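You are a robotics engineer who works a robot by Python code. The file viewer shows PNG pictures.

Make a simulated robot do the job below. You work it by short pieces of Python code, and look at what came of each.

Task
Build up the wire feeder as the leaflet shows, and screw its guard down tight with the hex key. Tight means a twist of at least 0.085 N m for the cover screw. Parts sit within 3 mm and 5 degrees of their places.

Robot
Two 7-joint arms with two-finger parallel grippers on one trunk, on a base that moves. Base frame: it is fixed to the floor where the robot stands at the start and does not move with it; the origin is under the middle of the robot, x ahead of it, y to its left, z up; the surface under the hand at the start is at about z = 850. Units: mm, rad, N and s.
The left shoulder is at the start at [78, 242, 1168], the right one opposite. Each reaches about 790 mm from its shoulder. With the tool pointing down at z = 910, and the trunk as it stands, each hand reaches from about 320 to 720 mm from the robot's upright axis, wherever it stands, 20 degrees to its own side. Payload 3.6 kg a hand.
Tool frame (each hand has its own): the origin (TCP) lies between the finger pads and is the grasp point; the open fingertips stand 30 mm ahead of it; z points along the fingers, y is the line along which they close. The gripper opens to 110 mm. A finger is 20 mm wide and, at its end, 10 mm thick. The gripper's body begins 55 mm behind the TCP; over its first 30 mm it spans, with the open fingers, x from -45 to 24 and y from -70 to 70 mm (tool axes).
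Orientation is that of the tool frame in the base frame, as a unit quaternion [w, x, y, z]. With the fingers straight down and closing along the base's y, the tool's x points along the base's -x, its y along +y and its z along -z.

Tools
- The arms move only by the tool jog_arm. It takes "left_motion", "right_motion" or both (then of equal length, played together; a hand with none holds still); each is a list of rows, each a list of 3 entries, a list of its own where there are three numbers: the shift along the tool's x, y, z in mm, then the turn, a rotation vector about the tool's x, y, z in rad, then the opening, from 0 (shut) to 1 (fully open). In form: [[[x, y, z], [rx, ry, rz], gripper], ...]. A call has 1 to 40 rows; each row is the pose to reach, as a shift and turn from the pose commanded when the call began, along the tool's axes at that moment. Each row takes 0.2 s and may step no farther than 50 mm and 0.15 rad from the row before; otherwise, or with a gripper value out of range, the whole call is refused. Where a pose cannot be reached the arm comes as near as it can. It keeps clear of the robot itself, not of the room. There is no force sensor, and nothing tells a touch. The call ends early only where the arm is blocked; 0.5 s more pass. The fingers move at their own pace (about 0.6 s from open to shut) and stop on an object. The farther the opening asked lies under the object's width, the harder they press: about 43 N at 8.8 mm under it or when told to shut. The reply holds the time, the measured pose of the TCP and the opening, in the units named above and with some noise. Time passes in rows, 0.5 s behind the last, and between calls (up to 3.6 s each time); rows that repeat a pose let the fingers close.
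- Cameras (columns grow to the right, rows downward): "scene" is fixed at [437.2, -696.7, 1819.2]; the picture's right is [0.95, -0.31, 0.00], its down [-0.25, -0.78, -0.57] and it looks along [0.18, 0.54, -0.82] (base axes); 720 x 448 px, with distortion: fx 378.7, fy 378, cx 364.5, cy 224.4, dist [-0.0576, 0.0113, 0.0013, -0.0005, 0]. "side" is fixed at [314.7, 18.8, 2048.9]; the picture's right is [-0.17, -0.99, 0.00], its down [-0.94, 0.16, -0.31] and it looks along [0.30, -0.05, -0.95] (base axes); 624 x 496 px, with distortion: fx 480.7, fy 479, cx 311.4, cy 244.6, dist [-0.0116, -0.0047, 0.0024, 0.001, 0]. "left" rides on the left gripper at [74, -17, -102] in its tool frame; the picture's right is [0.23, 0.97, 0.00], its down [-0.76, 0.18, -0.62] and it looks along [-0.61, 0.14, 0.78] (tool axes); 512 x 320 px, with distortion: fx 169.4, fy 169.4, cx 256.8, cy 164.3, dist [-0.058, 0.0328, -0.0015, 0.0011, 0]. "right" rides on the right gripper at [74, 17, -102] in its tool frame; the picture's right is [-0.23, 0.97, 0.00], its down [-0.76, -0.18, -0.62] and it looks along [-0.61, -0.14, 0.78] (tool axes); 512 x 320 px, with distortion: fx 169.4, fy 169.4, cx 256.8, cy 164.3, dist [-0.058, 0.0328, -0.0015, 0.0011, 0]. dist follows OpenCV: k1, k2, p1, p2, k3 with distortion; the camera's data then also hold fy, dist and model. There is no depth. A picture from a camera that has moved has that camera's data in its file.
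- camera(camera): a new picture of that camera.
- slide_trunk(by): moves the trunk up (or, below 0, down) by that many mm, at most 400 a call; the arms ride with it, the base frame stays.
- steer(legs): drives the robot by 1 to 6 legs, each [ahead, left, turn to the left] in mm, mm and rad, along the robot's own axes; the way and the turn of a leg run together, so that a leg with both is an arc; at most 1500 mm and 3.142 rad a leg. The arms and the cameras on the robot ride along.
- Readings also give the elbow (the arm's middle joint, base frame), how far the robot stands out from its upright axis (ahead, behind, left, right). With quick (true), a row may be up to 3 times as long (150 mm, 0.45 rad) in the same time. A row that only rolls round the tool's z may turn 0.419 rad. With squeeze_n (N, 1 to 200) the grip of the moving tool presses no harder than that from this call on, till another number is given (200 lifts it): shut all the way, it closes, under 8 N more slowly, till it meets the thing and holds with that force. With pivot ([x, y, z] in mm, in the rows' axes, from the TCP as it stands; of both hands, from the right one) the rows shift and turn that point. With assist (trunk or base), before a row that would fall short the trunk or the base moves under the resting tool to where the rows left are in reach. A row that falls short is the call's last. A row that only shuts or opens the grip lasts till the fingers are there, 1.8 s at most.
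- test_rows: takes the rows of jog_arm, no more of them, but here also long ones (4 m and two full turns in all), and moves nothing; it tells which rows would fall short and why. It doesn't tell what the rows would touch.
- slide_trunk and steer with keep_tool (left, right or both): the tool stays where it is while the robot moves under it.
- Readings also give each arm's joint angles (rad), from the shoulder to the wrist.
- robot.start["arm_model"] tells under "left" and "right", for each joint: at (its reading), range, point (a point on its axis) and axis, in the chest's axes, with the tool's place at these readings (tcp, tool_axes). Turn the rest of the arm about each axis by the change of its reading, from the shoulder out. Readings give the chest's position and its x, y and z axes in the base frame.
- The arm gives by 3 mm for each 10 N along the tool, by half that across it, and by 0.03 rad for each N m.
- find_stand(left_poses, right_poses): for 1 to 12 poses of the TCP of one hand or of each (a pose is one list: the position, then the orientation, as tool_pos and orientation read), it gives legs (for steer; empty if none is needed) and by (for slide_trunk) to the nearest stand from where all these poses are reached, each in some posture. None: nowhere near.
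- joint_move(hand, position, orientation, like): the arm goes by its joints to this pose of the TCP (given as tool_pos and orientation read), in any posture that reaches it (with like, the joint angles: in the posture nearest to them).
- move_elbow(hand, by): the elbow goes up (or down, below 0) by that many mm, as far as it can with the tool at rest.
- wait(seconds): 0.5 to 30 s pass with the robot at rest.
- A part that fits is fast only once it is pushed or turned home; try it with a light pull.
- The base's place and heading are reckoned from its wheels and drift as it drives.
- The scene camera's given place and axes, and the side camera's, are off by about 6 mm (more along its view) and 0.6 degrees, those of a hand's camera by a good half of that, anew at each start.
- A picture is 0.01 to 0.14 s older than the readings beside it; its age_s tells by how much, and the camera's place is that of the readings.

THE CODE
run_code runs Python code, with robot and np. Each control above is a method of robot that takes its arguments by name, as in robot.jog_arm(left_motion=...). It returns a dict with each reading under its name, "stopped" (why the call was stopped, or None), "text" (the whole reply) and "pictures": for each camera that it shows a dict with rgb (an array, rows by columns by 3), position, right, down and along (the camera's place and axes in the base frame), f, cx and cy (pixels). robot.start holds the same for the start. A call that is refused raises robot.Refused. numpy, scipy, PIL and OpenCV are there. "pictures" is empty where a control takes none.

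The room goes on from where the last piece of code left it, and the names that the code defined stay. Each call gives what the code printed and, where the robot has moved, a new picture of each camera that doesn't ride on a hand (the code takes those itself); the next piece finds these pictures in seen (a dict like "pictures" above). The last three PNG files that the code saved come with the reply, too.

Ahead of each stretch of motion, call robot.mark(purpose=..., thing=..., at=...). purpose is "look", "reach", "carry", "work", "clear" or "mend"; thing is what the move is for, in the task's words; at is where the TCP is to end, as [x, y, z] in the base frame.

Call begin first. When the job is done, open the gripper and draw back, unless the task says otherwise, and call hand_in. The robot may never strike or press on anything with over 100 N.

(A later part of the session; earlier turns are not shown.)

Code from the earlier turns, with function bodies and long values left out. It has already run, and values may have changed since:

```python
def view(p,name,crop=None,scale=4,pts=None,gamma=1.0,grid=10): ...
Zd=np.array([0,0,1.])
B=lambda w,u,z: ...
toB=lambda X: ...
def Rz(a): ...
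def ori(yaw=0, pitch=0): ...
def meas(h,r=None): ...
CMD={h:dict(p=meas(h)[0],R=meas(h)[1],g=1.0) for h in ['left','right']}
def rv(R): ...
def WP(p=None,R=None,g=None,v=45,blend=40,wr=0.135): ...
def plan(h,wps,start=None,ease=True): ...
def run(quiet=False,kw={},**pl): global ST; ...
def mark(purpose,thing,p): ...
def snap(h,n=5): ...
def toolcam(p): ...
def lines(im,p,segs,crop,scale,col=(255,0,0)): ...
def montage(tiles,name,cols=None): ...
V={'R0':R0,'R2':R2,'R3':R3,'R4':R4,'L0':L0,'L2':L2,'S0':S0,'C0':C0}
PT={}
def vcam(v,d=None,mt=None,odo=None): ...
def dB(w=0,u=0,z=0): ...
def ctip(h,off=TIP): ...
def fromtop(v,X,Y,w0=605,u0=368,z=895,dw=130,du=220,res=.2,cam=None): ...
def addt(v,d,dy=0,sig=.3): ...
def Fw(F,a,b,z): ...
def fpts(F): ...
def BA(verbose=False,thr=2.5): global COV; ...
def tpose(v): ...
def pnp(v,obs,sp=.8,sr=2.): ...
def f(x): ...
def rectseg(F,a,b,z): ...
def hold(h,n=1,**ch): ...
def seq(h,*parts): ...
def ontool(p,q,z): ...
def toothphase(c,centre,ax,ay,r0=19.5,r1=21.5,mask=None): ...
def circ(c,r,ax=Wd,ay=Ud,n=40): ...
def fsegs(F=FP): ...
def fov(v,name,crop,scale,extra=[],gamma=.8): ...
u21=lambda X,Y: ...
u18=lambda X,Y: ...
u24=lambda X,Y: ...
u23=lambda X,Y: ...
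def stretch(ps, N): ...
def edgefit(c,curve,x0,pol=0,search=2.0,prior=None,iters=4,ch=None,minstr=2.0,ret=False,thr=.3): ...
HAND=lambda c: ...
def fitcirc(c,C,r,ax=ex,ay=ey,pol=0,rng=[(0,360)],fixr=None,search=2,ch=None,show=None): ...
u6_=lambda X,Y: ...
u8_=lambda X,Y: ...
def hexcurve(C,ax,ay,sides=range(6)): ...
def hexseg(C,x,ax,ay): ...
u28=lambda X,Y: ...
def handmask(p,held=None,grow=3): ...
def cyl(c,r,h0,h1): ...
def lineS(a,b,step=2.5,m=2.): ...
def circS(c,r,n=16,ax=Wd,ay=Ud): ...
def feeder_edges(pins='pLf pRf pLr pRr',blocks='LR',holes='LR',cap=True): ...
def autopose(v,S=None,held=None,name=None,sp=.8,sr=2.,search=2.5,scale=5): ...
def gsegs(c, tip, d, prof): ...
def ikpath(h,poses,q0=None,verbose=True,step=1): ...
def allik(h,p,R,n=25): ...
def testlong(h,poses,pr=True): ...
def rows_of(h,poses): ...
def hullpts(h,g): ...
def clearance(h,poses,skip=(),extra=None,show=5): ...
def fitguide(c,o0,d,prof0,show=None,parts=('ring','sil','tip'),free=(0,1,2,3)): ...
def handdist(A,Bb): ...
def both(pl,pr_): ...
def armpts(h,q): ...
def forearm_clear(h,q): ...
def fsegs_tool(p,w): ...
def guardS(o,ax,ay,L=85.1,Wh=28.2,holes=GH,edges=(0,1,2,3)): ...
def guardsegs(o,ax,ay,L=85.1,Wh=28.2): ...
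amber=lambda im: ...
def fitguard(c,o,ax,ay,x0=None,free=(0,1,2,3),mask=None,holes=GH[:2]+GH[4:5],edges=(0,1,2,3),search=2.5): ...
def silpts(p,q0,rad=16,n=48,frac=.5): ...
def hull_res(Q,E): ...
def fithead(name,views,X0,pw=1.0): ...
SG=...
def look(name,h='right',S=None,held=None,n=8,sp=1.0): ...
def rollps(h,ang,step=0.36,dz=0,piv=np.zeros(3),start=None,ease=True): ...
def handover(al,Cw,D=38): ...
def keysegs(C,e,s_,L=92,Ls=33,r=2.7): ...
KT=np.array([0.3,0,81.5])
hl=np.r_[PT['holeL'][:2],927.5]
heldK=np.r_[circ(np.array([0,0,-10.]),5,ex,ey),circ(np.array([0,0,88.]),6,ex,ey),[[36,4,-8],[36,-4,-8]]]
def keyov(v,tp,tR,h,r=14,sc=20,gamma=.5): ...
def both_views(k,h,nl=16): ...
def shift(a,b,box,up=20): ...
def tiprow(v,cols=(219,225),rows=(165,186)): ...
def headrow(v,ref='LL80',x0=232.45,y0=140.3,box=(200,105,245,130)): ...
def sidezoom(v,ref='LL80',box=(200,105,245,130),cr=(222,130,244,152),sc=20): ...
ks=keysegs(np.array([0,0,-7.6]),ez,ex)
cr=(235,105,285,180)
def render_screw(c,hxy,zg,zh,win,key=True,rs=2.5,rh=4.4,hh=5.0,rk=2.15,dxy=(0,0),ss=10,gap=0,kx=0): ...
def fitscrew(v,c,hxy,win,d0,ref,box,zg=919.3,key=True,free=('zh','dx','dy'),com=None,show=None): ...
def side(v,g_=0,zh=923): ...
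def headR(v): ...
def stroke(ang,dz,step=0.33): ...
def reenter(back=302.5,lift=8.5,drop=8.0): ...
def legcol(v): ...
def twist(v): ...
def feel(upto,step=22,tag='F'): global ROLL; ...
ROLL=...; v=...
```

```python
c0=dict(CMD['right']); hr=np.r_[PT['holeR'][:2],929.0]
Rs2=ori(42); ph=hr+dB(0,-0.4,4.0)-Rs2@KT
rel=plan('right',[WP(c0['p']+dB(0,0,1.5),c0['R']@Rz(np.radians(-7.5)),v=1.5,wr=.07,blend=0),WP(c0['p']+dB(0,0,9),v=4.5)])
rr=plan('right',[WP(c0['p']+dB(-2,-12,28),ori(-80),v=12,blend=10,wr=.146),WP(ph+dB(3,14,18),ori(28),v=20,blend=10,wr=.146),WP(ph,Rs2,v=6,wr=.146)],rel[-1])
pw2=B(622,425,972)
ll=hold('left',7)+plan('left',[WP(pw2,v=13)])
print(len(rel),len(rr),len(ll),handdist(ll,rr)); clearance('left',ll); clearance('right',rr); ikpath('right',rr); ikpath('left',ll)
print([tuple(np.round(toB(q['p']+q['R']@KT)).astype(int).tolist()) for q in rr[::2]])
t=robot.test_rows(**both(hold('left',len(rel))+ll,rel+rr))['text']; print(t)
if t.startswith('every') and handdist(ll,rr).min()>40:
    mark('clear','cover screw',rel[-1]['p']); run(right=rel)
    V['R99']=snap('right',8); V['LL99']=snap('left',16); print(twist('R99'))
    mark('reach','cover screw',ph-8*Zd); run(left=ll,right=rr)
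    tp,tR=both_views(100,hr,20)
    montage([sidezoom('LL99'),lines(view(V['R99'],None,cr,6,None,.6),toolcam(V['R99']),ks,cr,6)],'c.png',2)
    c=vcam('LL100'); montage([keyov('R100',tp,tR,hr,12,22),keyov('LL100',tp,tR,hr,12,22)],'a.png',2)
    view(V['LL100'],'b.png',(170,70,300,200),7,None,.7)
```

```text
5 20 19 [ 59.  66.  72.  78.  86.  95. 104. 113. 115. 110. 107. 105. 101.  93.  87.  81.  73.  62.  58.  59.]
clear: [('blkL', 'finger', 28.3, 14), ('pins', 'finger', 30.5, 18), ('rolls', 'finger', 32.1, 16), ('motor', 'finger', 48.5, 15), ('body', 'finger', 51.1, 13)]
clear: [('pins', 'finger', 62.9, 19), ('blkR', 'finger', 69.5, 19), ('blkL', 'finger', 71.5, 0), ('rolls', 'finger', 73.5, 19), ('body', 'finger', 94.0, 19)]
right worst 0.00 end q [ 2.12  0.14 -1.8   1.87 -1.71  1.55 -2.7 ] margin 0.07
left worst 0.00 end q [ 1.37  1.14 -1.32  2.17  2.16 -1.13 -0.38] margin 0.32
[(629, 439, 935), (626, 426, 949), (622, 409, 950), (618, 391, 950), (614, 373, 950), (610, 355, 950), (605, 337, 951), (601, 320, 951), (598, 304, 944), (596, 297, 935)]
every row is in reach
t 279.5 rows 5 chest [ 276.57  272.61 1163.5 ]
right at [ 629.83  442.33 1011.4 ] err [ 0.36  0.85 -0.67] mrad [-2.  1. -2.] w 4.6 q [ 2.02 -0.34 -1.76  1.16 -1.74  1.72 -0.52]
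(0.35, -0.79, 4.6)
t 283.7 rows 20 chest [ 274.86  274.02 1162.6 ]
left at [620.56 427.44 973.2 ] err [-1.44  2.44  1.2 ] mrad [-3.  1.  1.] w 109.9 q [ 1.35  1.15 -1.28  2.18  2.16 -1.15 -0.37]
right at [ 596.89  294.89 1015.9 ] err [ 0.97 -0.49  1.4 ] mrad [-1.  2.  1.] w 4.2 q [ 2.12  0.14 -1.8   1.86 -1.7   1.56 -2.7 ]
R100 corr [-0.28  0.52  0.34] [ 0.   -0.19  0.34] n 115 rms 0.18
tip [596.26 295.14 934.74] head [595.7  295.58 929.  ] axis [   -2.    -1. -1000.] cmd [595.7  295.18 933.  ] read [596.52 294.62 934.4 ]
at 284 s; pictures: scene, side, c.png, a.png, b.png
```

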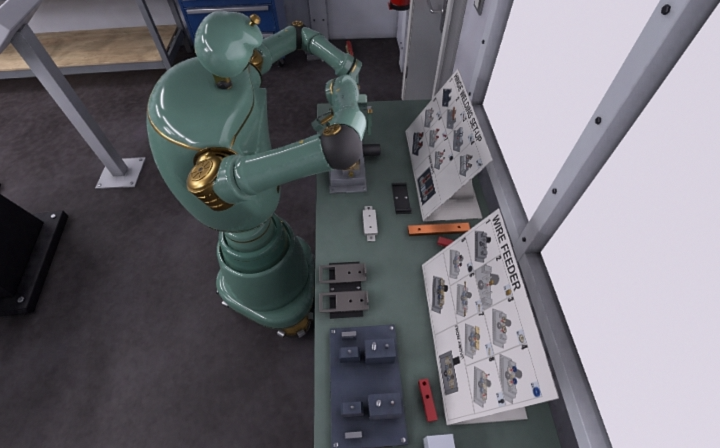

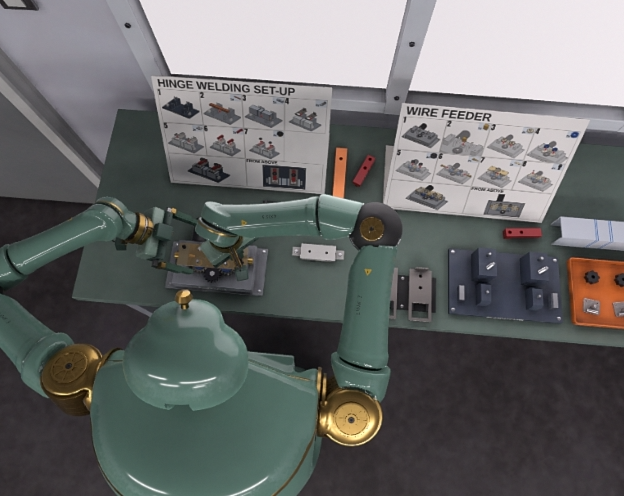

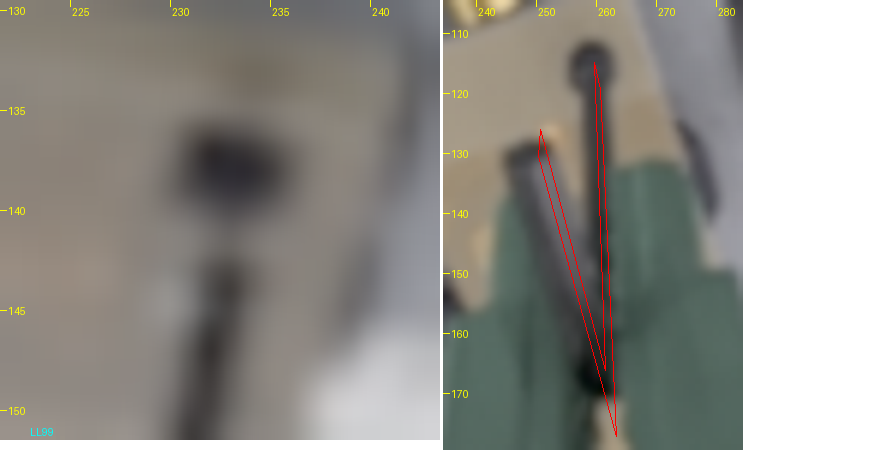

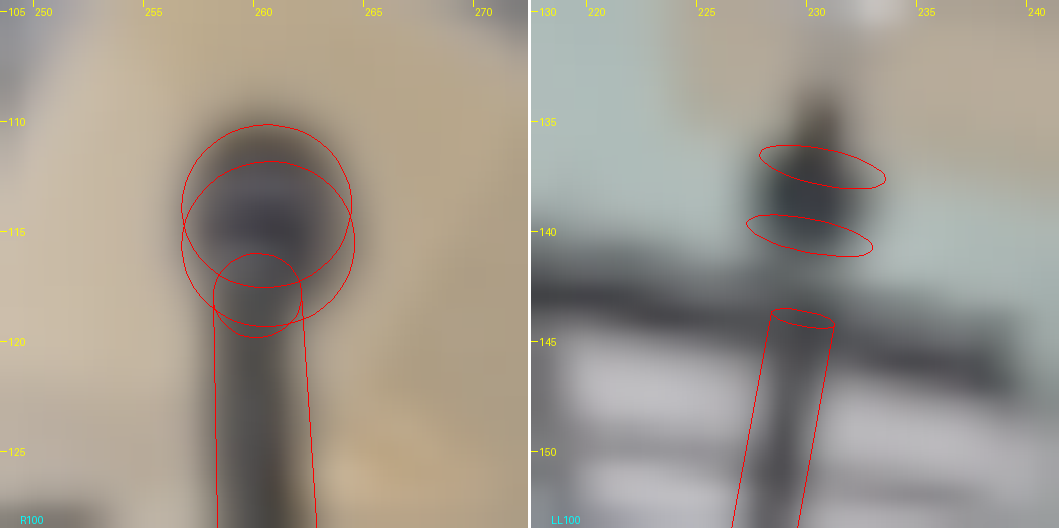

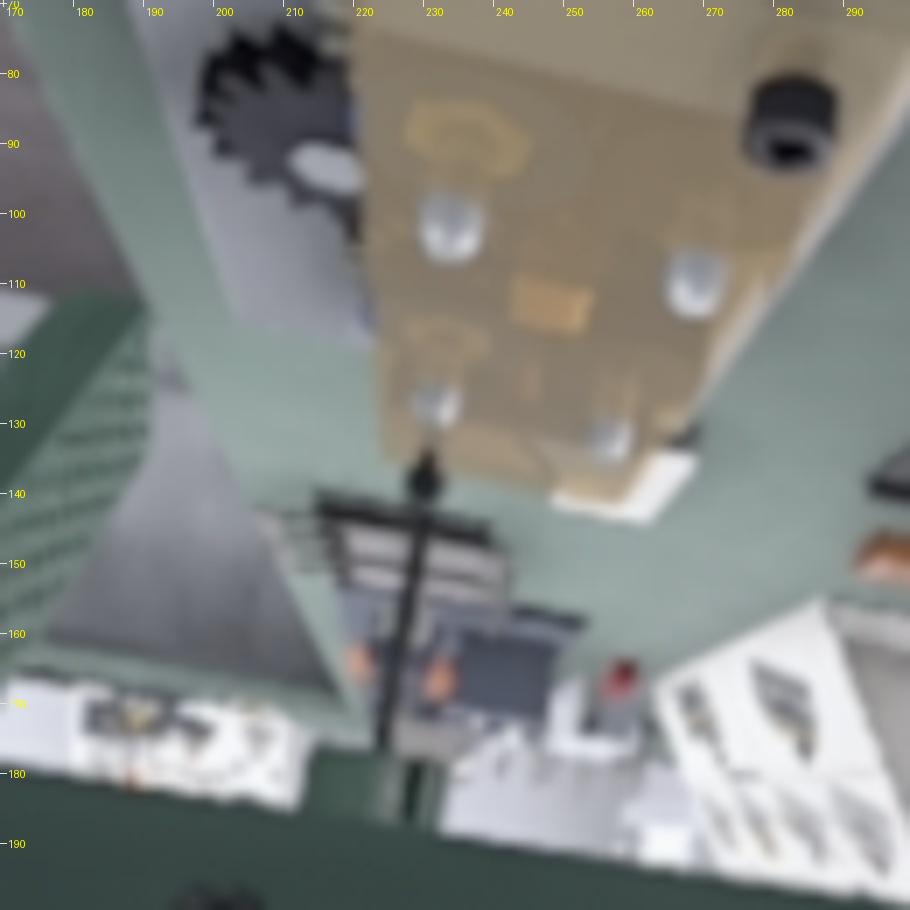

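```python
p1=CMD['right']['p']+dB(-0.7,0.5,-2.5)
mark('work','cover screw',p1-6*Zd)
run(right=seq('right',[WP(p1,v=2)],('g',0,1)))
tp,tR=both_views(101,hr,16); print(headR('R101'))
montage([keyov('R101',tp,tR,hr,12,22),view(V['LL101'],None,(218,130,242,154),22,None,.6,5)],'a.png',2)
```

```text
t 284.6 rows 4 chest [ 274.79  273.9  1162.6 ]
right at [ 596.9   296.86 1014.1 ] err [1.68 0.98 2.1 ] mrad [-1.  2. -4.] w 4.2 q [ 2.12  0.14 -1.8   1.86 -1.71  1.56 -2.7 ]
R101 corr [-0.01 -1.14 -0.27] [-0.67 -0.36  8.05] n 114 rms 0.21
tip [596.55 295.38 932.33] head [595.7  295.58 929.  ] axis [   -1.    -2. -1000.] cmd [595.   295.68 930.5 ] read [596.53 296.58 932.6 ]
(115.22, [3.0, 6.0])
at 285 s; pictures: scene, side, a.png
```

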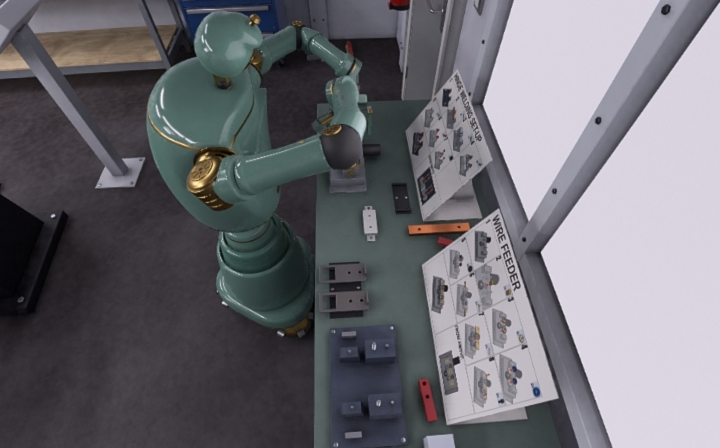

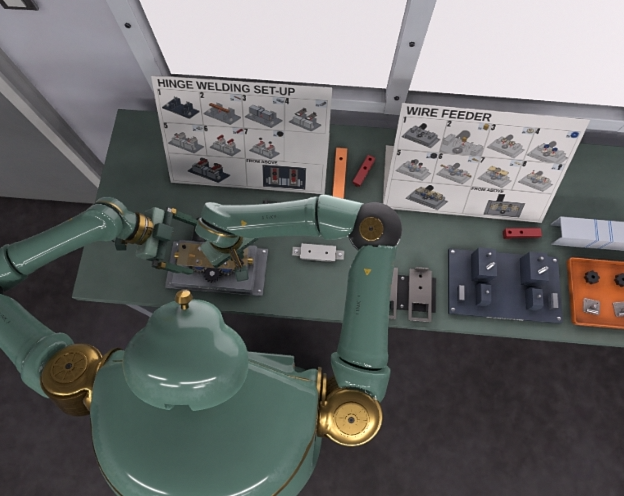

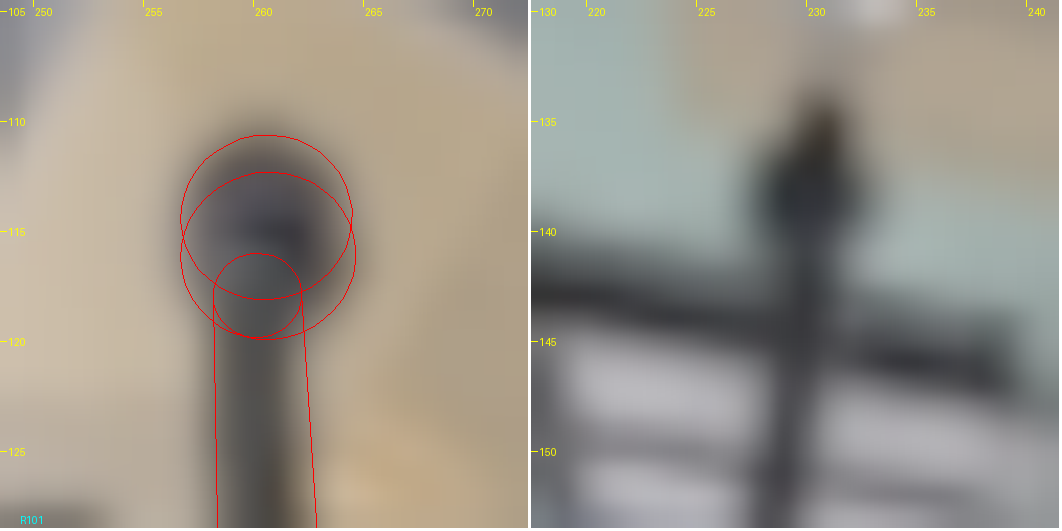

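```python
p1=CMD['right']['p']+dB(-0.9,0.3,-0.6)
mark('work','cover screw',p1-6*Zd)
run(right=seq('right',[WP(p1,v=2)]))
tp,tR=both_views(102,hr,16); print(headR('R102'))
montage([keyov('R102',tp,tR,hr,12,22),view(V['LL102'],None,(218,130,242,154),22,None,.6,5)],'a.png',2)
```

```text
t 285.1 rows 1 chest [ 274.88  273.93 1162.6 ]
right at [ 594.61  296.89 1012.9 ] err [0.3  0.71 1.5 ] mrad [-3.  1. -4.] w 4.2 q [ 2.12  0.13 -1.8   1.87 -1.71  1.56 -2.69]
R102 corr [-0.27 -0.82  0.3 ] [-0.36 -0.19  0.43] n 114 rms 0.24
tip [594.07 295.62 931.7 ] head [595.7  295.58 929.  ] axis [   -1.    -3. -1000.] cmd [594.1  295.98 929.9 ] read [594.32 296.47 931.4 ]
(116.59, [6.2, 3.6])
at 285 s; pictures: scene, side, a.png
```

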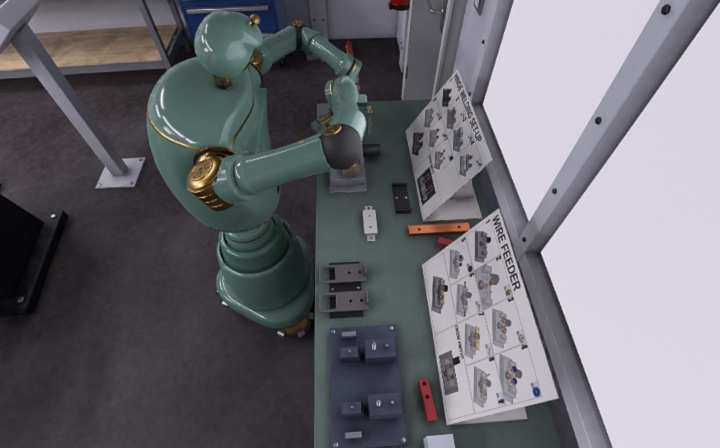

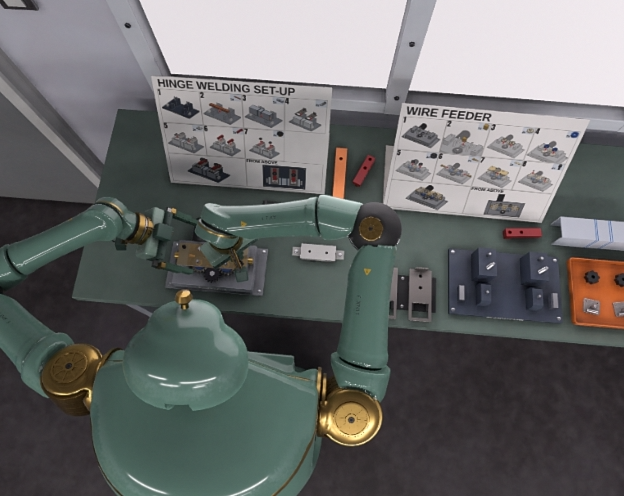

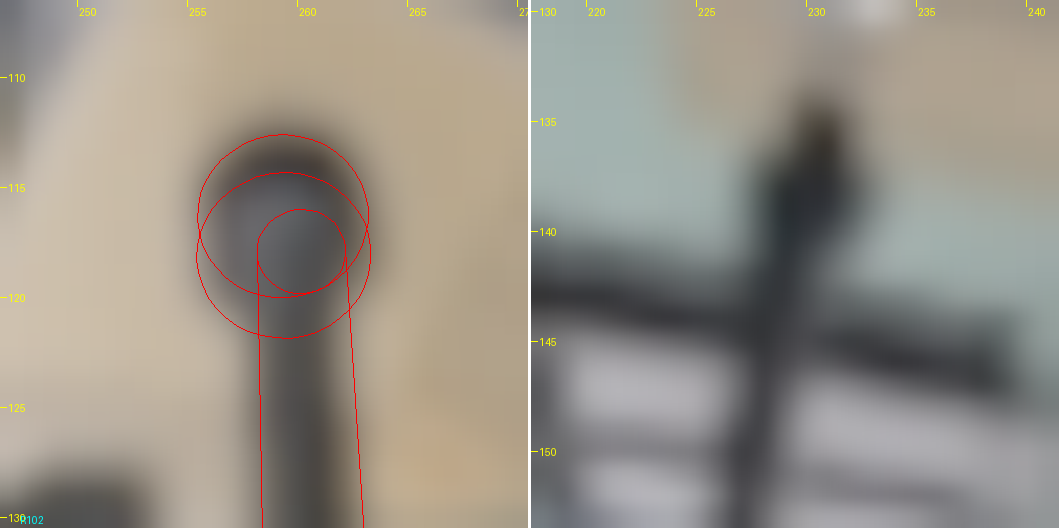

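```python
p0=CMD['right']['p'].copy(); p1=p0+dB(1.35,0.1,0); p2=p1+dB(0,0,-5.0)
mark('work','cover screw',p2)
run(right=seq('right',[WP(p1,v=2)],('g',0,1),[WP(p2,v=1.8)]))
tp,tR=both_views(103,hr,16); print(headR('R103'))
montage([keyov('R103',tp,tR,hr,12,22),view(V['LL103'],None,(218,130,242,154),22,None,.6,5)],'a.png',2)
print([round(tiprow('LL%d'%k,cols=(215,221)),2) for k in(100,101,102,103)])
```

```text
t 286.8 rows 6 chest [ 275.63  271.85 1163.2 ]
right at [ 596.29  296.81 1009.  ] err [0.62 0.52 2.6 ] mrad [-4.  7. -1.] w 4.2 q [ 2.11  0.13 -1.8   1.86 -1.71  1.55 -2.7 ]
R103 corr [-0.47 -0.68  0.36] [-0.15 -0.21  0.22] n 110 rms 0.21
tip [595.03 295.6  927.87] head [595.7  295.58 929.  ] axis [   -7.    -4. -1000.] cmd [595.45 296.08 924.9 ] read [595.49 296.3  927.5 ]
(117.47, [4.8, 5.2])
[np.float64(175.13), np.float64(168.35), np.float64(168.18), np.float64(168.26)]
at 287 s; pictures: scene, side, a.png
```

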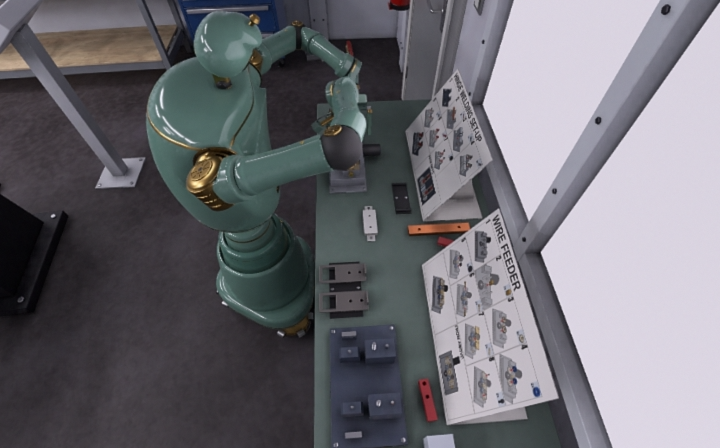

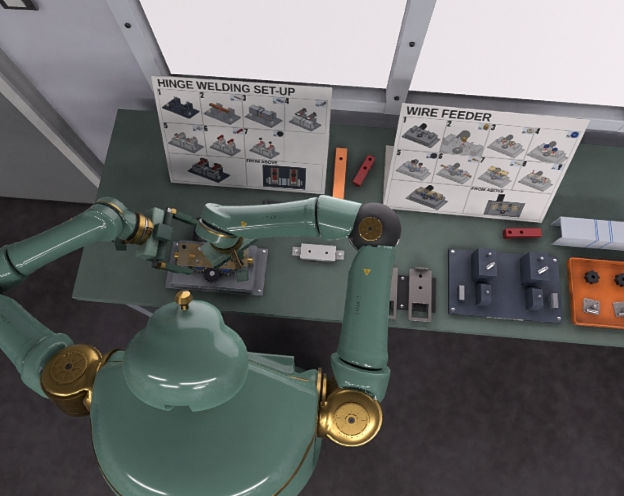

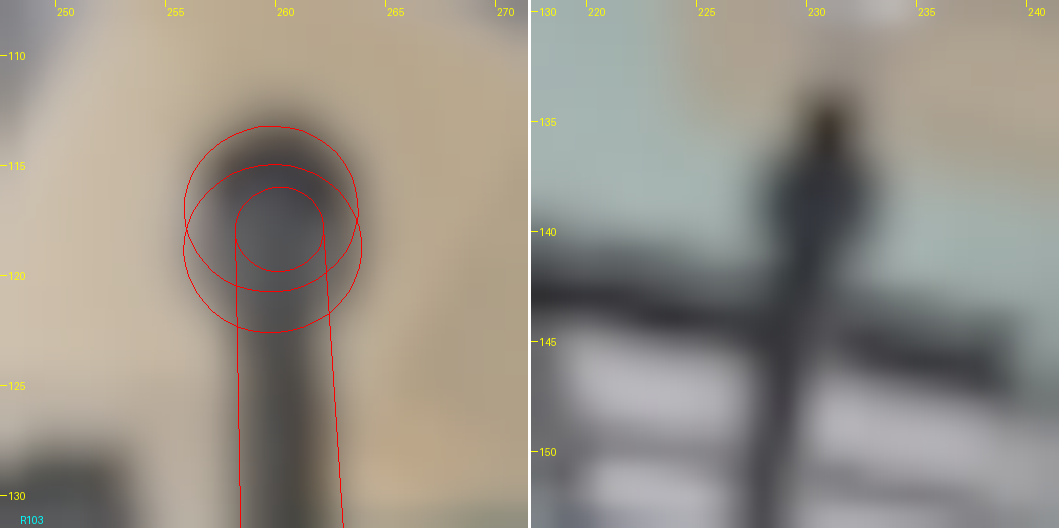

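```python
c1=dict(CMD['right']); c1['p']=c1['p']+dB(0.25,0,-0.5)
a=[c1]+rollps('right',np.radians(60),step=np.radians(10),start=c1,ease=False,dz=0.2)
ps=a+rollps('right',np.radians(240),step=0.33,start=a[-1],dz=0.8)
t=robot.test_rows(right_motion=rows_of('right',ps))['text']; print(t)
if t.startswith('every'):
    mark('work','cover screw',ps[-1]['p']); run(right=ps)
    tp,tR=both_views(104,hr,20); print(headR('R104'),twist('R104'))
    boxR=(222,95,275,135)
    def sideR(v): return sidezoom(v,'LL103',boxR,(219,128,241,150))
    montage([sideR(v) for v in('LL100','LL103','LL104')],'a.png',3)
    montage([lines(view(V[v_],None,cr,9,None,.6),toolcam(V[v_]),ks,cr,9) for v_ in('R103','R104')],'b.png',2)
```

```text
every row is in reach
t 291.3 rows 21 chest [ 277.85  273.66 1158.7 ]
right at [ 595.91  296.29 1008.7 ] err [-0.01  0.01  3.8 ] mrad [-2.  8.  4.] w 4.2 q [ 1.77  0.16 -1.46  1.86 -2.2   2.06  2.37]
R104 corr [-0.95 -6.46 12.86] [-0.03  0.06  0.01] n 23 rms 0.30
tip [594.34 289.38 940.06] head [595.7  295.58 929.  ] axis [   -8.    -2. -1000.] cmd [595.98 295.99 923.4 ] read [595.3  295.84 927.2 ]
(117.77, [4.6, 5.8]) (0.48, 0.01, 4.2)
at 291 s; pictures: scene, side, a.png, b.png
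```

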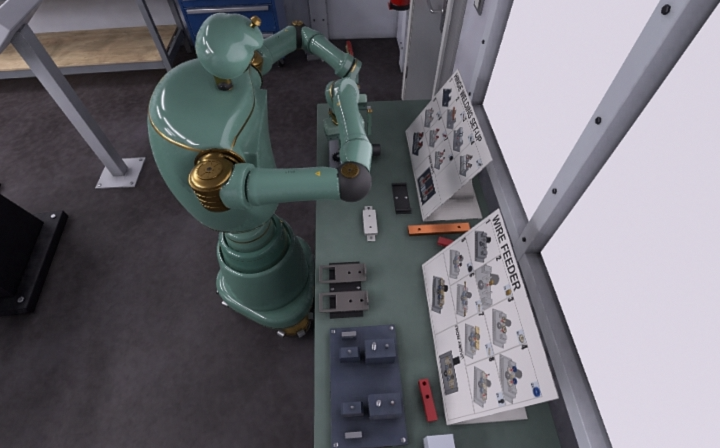

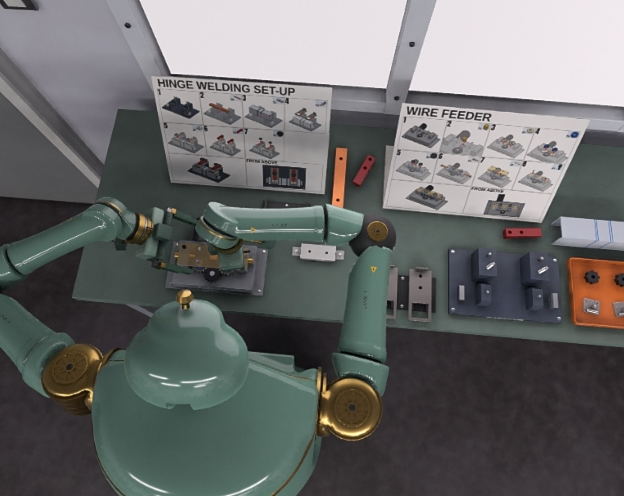

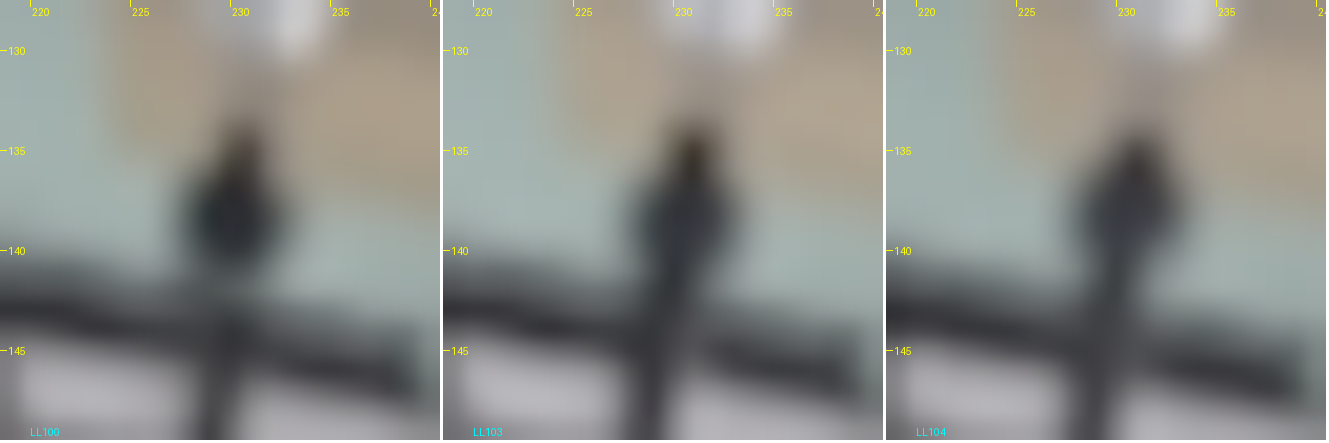

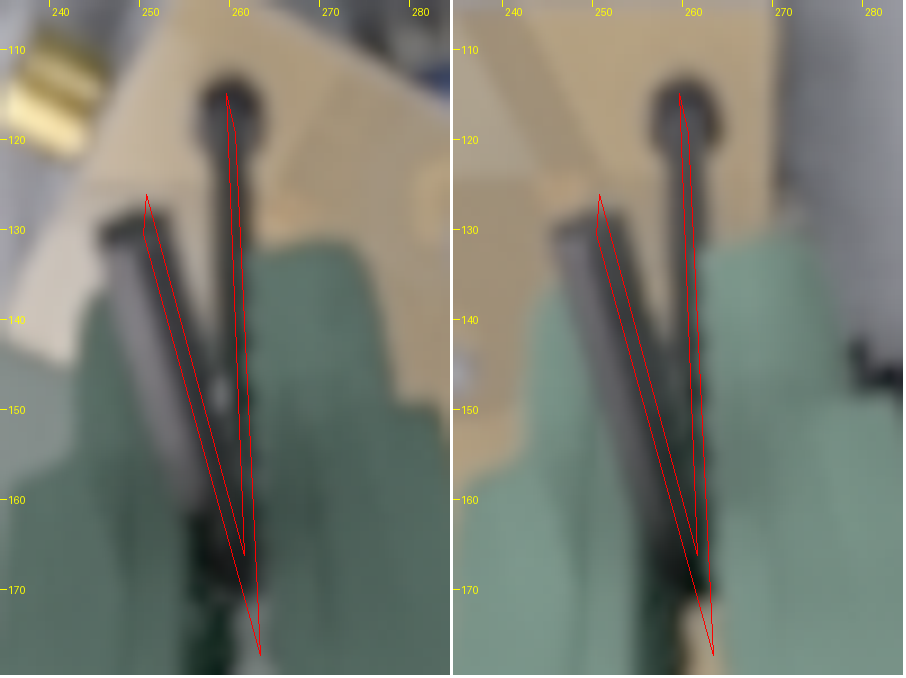

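```python
cR=vcam('LL103'); winR=(225,133,236,141)
def sideRfit(v,zh): return fitscrew(v,cR,PT['holeR'][:2],winR,(0,0),'LL103',boxR,free=('zh','dx','dy'),com=dict(zh=zh,rk=2.45,rs=2.75))
print([sideRfit(v,923.5) for v in('LL101','LL103','LL104')])
k=105
for n_ in(2,3):
    reenter(drop=8.2)
    tp,tR=both_views(k,hr,8); hrw=headR('R%d'%k); print('entry',hrw); k+=1
    if hrw[0]<116.6: break
    stroke(302.5,1.15)
    V['R%d'%k]=snap('right',8); V['LL%d'%k]=snap('left',20); print(n_,headR('R%d'%k),twist('R%d'%k),sideRfit('LL%d'%k,924-n_*.83)); k+=1
montage([sideR('LL%d'%i) for i in(104,106,108) if 'LL%d'%i in V],'a.png',3)
```

```text
[({'zh': 924.66, 'dx': -0.34, 'dy': -0.29}, 1.17), ({'zh': 925.11, 'dx': -0.2, 'dy': -0.32}, 1.14), ({'zh': 923.74, 'dx': -0.28, 'dy': 0.04}, 1.35)]
t 296.1 rows 24 chest [ 277.48  273.46 1158.9 ]
right at [ 596.66  298.55 1012.2 ] err [0.74 2.27 7.  ] mrad [ 2.  1. -4.] w 4.2 q [ 2.13  0.13 -1.8   1.86 -1.69  1.55 -2.74]
R105 corr [-0.49 -1.46  0.62] [-0.29 -0.2   0.65] n 114 rms 0.20
tip [595.89 297.   931.32] head [595.7  295.58 929.  ] axis [   -1.     1. -1000.] cmd [595.71 296.07 923.7 ] read [596.37 298.49 930.7 ]
entry (114.83, [6.2, 2.5])
at 296 s; pictures: scene, side, a.png
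```

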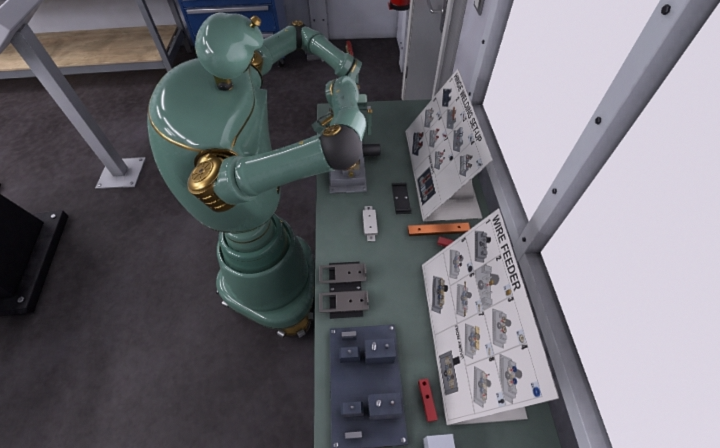

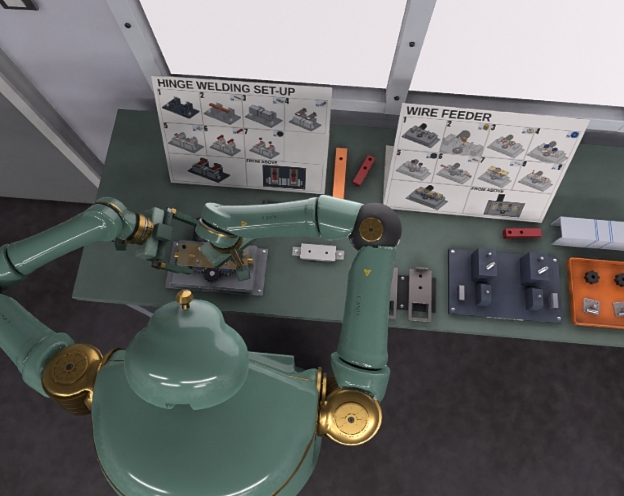

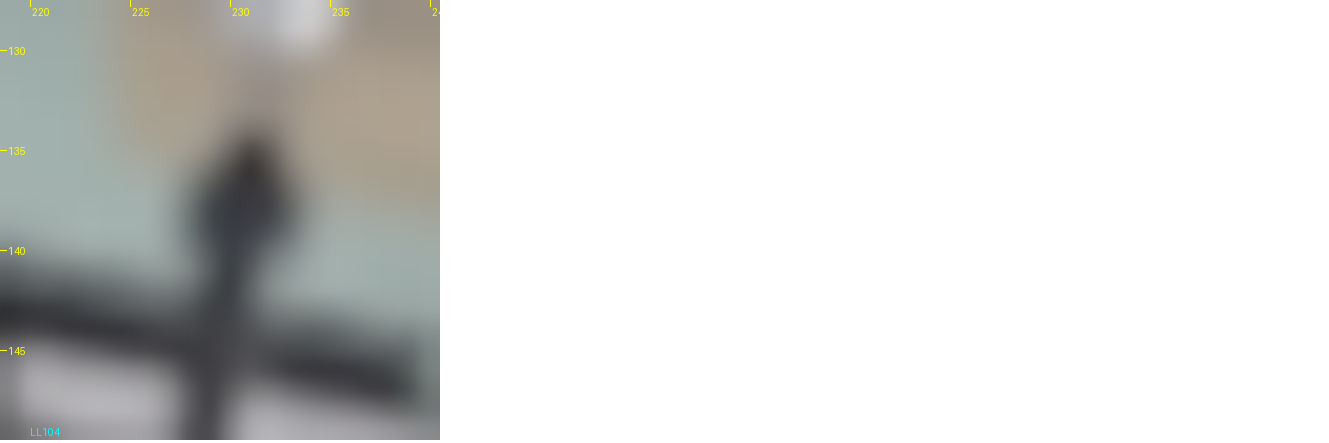

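```python
p0=CMD['right']['p'].copy()
mark('mend','cover screw',p0+dB(-0.3,-1.0,0))
run(right=seq('right',[WP(p0+dB(0,-0.2,5.8),v=3)],[WP(p0+dB(-0.3,-1.1,5.8),v=1.2)],('g',0,1),[WP(p0+dB(-0.3,-1.0,2.5),v=1.5)]))
tp,tR=both_views(106,hr,8); print('entry',headR('R106'))
montage([keyov('R105',*tpose('R105'),hr-Zd,12,18),keyov('R106',tp,tR,hr-Zd,12,18),sideR('LL106')],'a.png',3)
```

```text
t 298.0 rows 9 chest [ 278.18  273.95 1158.7 ]
right at [ 596.24  297.   1012.2 ] err [0.62 1.72 4.5 ] mrad [ 9. -4. -4.] w 4.2 q [ 2.14  0.14 -1.8   1.88 -1.7   1.54 -2.73]
R106 corr [-0.49 -0.52  0.33] [-0.53 -0.17  0.29] n 114 rms 0.20
tip [595.87 296.98 931.03] head [595.7  295.58 929.  ] axis [    4.     9. -1000.] cmd [595.41 295.07 926.2 ] read [596.35 297.54 930.7 ]
entry (114.92, [6.1, 2.4])
at 298 s; pictures: scene, side, a.png
```

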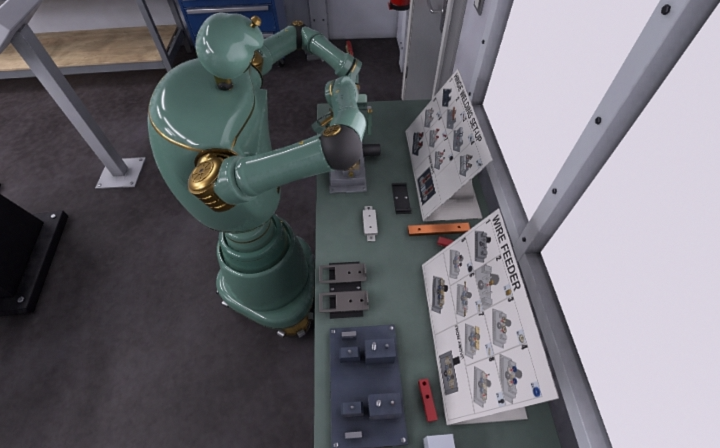

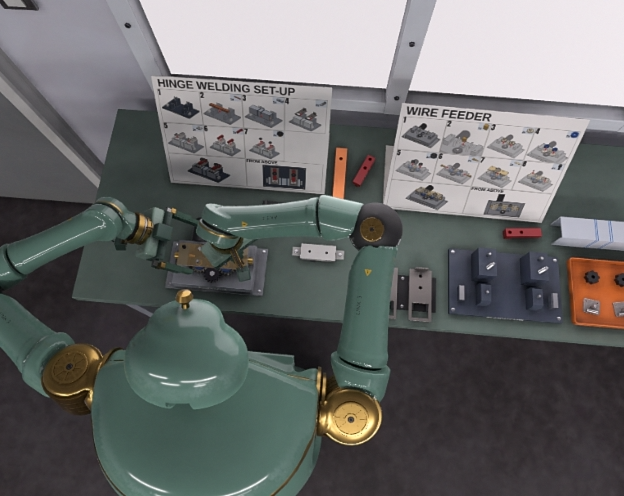

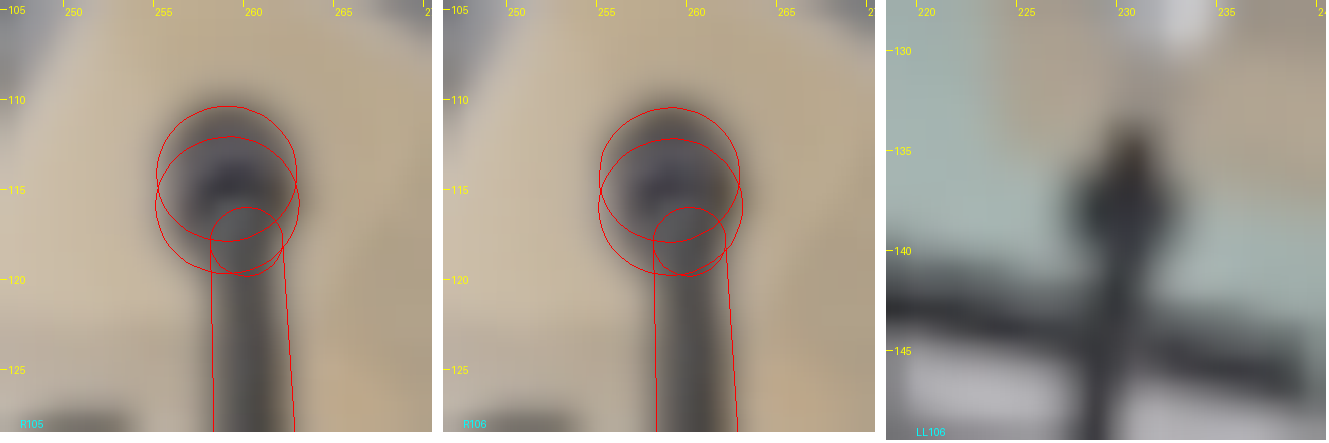

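```python
p0=CMD['right']['p'].copy()
mark('mend','cover screw',p0+dB(0,0,6.3))
run(right=seq('right',[WP(p0+dB(0,0.2,6.3),v=3.5)],('g',0,1)))
tp,tR=both_views(107,hr,8); print('entry',headR('R107'))
montage([keyov('R107',tp,tR,hr-Zd,12,18),sideR('LL107')],'a.png',2)
```

```text
t 299.0 rows 4 chest [ 277.88  272.33 1159.2 ]
right at [ 595.22  296.53 1014.9 ] err [-0.4   1.05  0.9 ] mrad [ 1.  3. -2.] w 4.2 q [ 2.14  0.14 -1.8   1.87 -1.69  1.55 -2.74]
R107 corr [-0.15 -1.08  0.67] [-0.01 -0.13 -0.39] n 113 rms 0.21
tip [594.65 295.3  934.07] head [595.7  295.58 929.  ] axis [   -3.     1. -1000.] cmd [595.41 295.27 932.5 ] read [594.79 296.38 933.4 ]
entry (115.4, [5.1, 4.5])
at 299 s; pictures: scene, side, a.png
```

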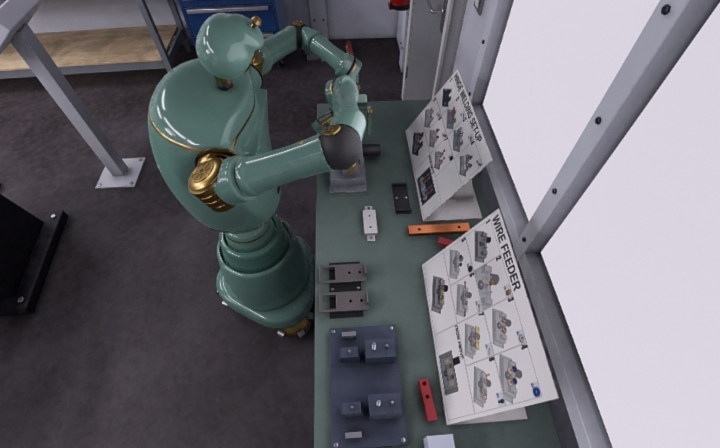

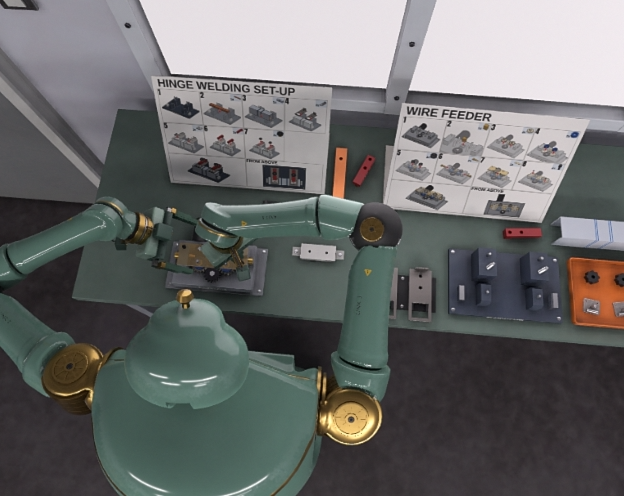

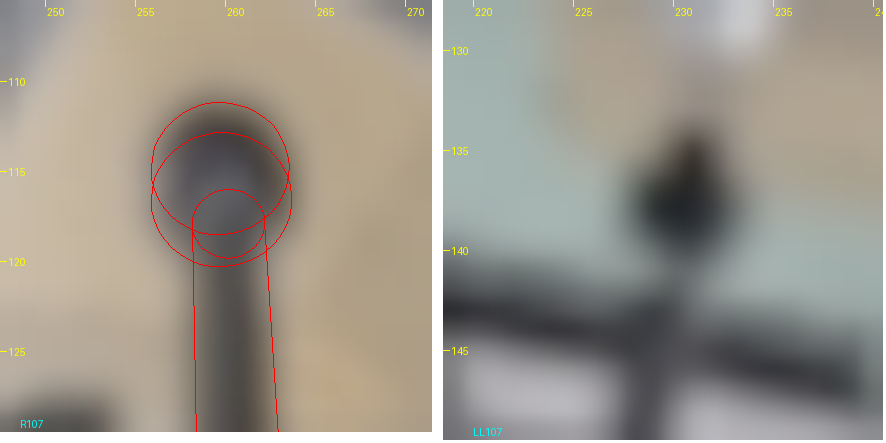

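```python
p0=CMD['right']['p'].copy(); p2=p0+dB(0.15,0.15,-7.5)
mark('mend','cover screw',p2)
run(right=seq('right',[WP(p2,v=1.8)]))
tp,tR=both_views(108,hr,8); print('entry',headR('R108'))
montage([keyov('R108',tp,tR,hr-Zd,12,18),sideR('LL108')],'a.png',2)
```

```text
t 300.4 rows 6 chest [ 277.49  272.23 1159.3 ]
right at [ 595.81  296.68 1009.1 ] err [0.04 1.05 2.6 ] mrad [-1.  6. -4.] w 4.2 q [ 2.13  0.14 -1.81  1.87 -1.7   1.55 -2.73]
R108 corr [-0.31 -1.15  0.06] [-0.51 -0.58  0.34] n 113 rms 0.23
tip [594.82 295.18 927.67] head [595.7  295.58 929.  ] axis [   -6.    -2. -1000.] cmd [595.56 295.42 925.  ] read [595.08 296.37 927.6 ]
entry (117.61, [4.8, 5.0])
at 300 s; pictures: scene, side, a.png
```

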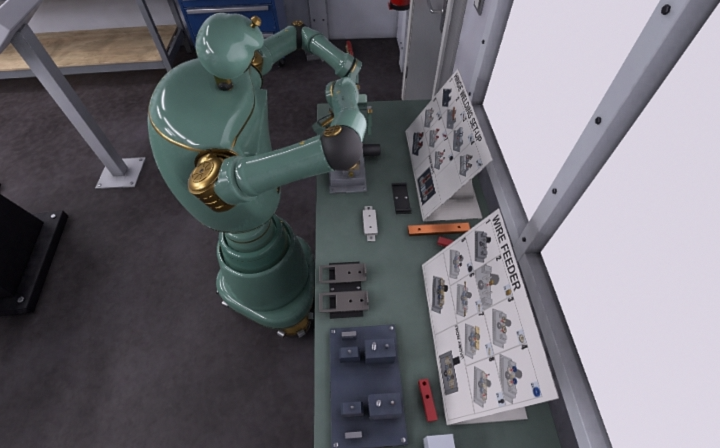

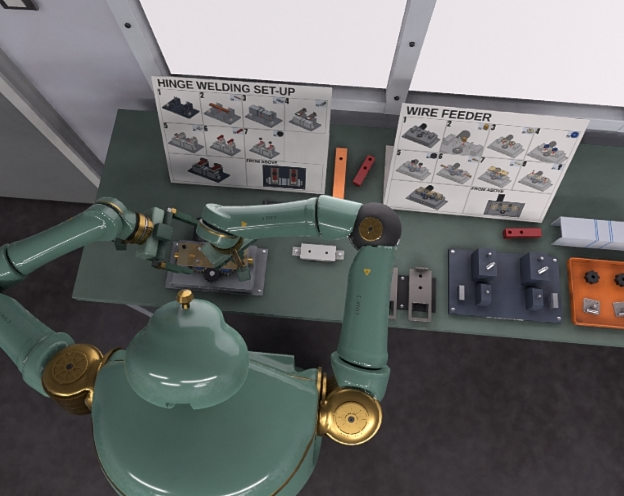

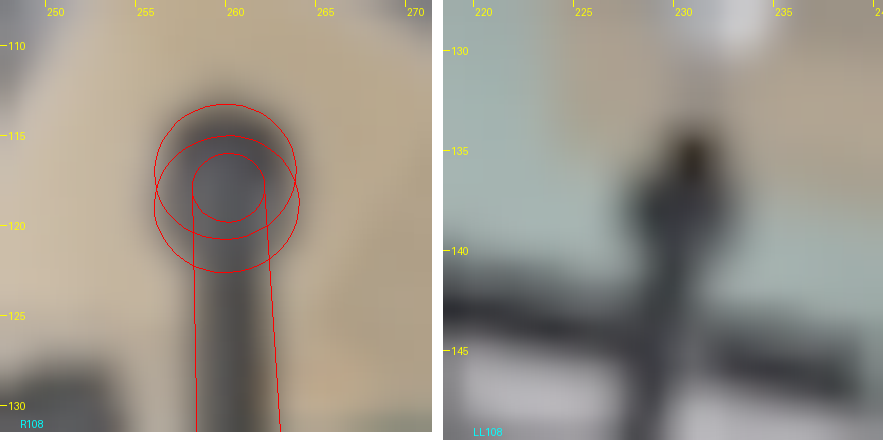

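```python
REF=np.array([595.0,295.4])
def reenter2(k,lift=9.0,drop=8.6):
    c0=dict(CMD['right'])
    up=plan('right',[WP(c0['p']+dB(0,0,3),c0['R']@Rz(np.radians(-2)),v=3.5,blend=0),WP(c0['p']+dB(0,0,lift),v=5)])
    bk=rollps('right',np.radians(-300.5),step=0.4,start=up[-1])
    dn=plan('right',[WP(bk[-1]['p']+dB(0,0,-1.0),v=0.7)],bk[-1])
    pe=bk[-1]['p']+dB(0,0,-drop); mark('work','cover screw',pe); run(right=up+bk+dn,quiet=True)
    V['P%d'%k]=snap('right',8); tp,tR=autopose('P%d'%k,SG,held=heldK,sp=1.0); off=toB(tp+tR@KT)[:2]-REF
    cor=-0.55*off if np.linalg.norm(off)>0.6 else np.zeros(2); print('offset',off,'z',toB(tp+tR@KT)[2],'cor',cor,'cmd',toB(ctip('right',KT)))
    if np.linalg.norm(off)>2.5: return False
    d=dB(cor[0],cor[1],0); p1=CMD['right']['p']+d
    run(right=seq('right',[WP(p1+dB(0,0,-0.3),v=2)],[WP(pe+d,v=2.0)]),quiet=True)
    V['R%d'%k]=snap('right',8); tp,tR=autopose('R%d'%k,SG,held=heldK,sp=1.0); h_=headR('R%d'%k); print('entry',h_,toB(tp+tR@KT),'cmd',toB(ctip('right',KT)))
    return h_[0]>116.7
def after(k,zh):
    V['R%d'%k]=snap('right',8); V['LL%d'%k]=snap('left',20); print(headR('R%d'%k),twist('R%d'%k),sideRfit('LL%d'%k,zh))
stroke(302.5,1.6); after(109,923)
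ok=reenter2(110)
if ok: stroke(302.5,1.2); after(111,922.2)
montage([sideR('LL%d'%i) for i in(104,109,111) if 'LL%d'%i in V],'a.png',3)
```

```text
t 304.3 rows 17 chest [ 276.23  272.72 1162.4 ]
right at [ 594.99  295.02 1006.8 ] err [-0.78 -0.61  1.9 ] mrad [0. 0. 4.] w 4.2 q [ 1.76  0.16 -1.46  1.87 -2.21  2.06  2.38]
(117.81, [4.8, 5.5]) (0.65, 0.22, 4.2) ({'zh': 922.8, 'dx': -0.29, 'dy': -0.18}, 1.37)
P110 corr [-1.18 -0.88 -0.43] [-0.68 -0.18  0.04] n 114 rms 0.22
offset [0.09 0.41] z 932.672409170259 cor [0. 0.] cmd [595.56 295.42 931.4 ]
R110 corr [-0.79 -1.38  0.4 ] [-0.75 -0.64  0.6 ] n 114 rms 0.22
entry (117.75, [4.9, 5.5]) [594.64 294.52 927.89] cmd [595.56 295.42 923.8 ]
t 314.0 rows 17 chest [ 276.54  272.7  1160.7 ]
right at [ 596.76  295.38 1007.4 ] err [ 0.99 -0.25  3.3 ] mrad [-1.  6.  7.] w 4.2 q [ 1.74  0.15 -1.44  1.87 -2.24  2.09  2.35]
(118.01, [4.9, 5.5]) (0.7, 0.22, 4.2) ({'zh': 922.13, 'dx': -0.27, 'dy': -0.24}, 1.29)
at 314 s; pictures: scene, side, a.png
```

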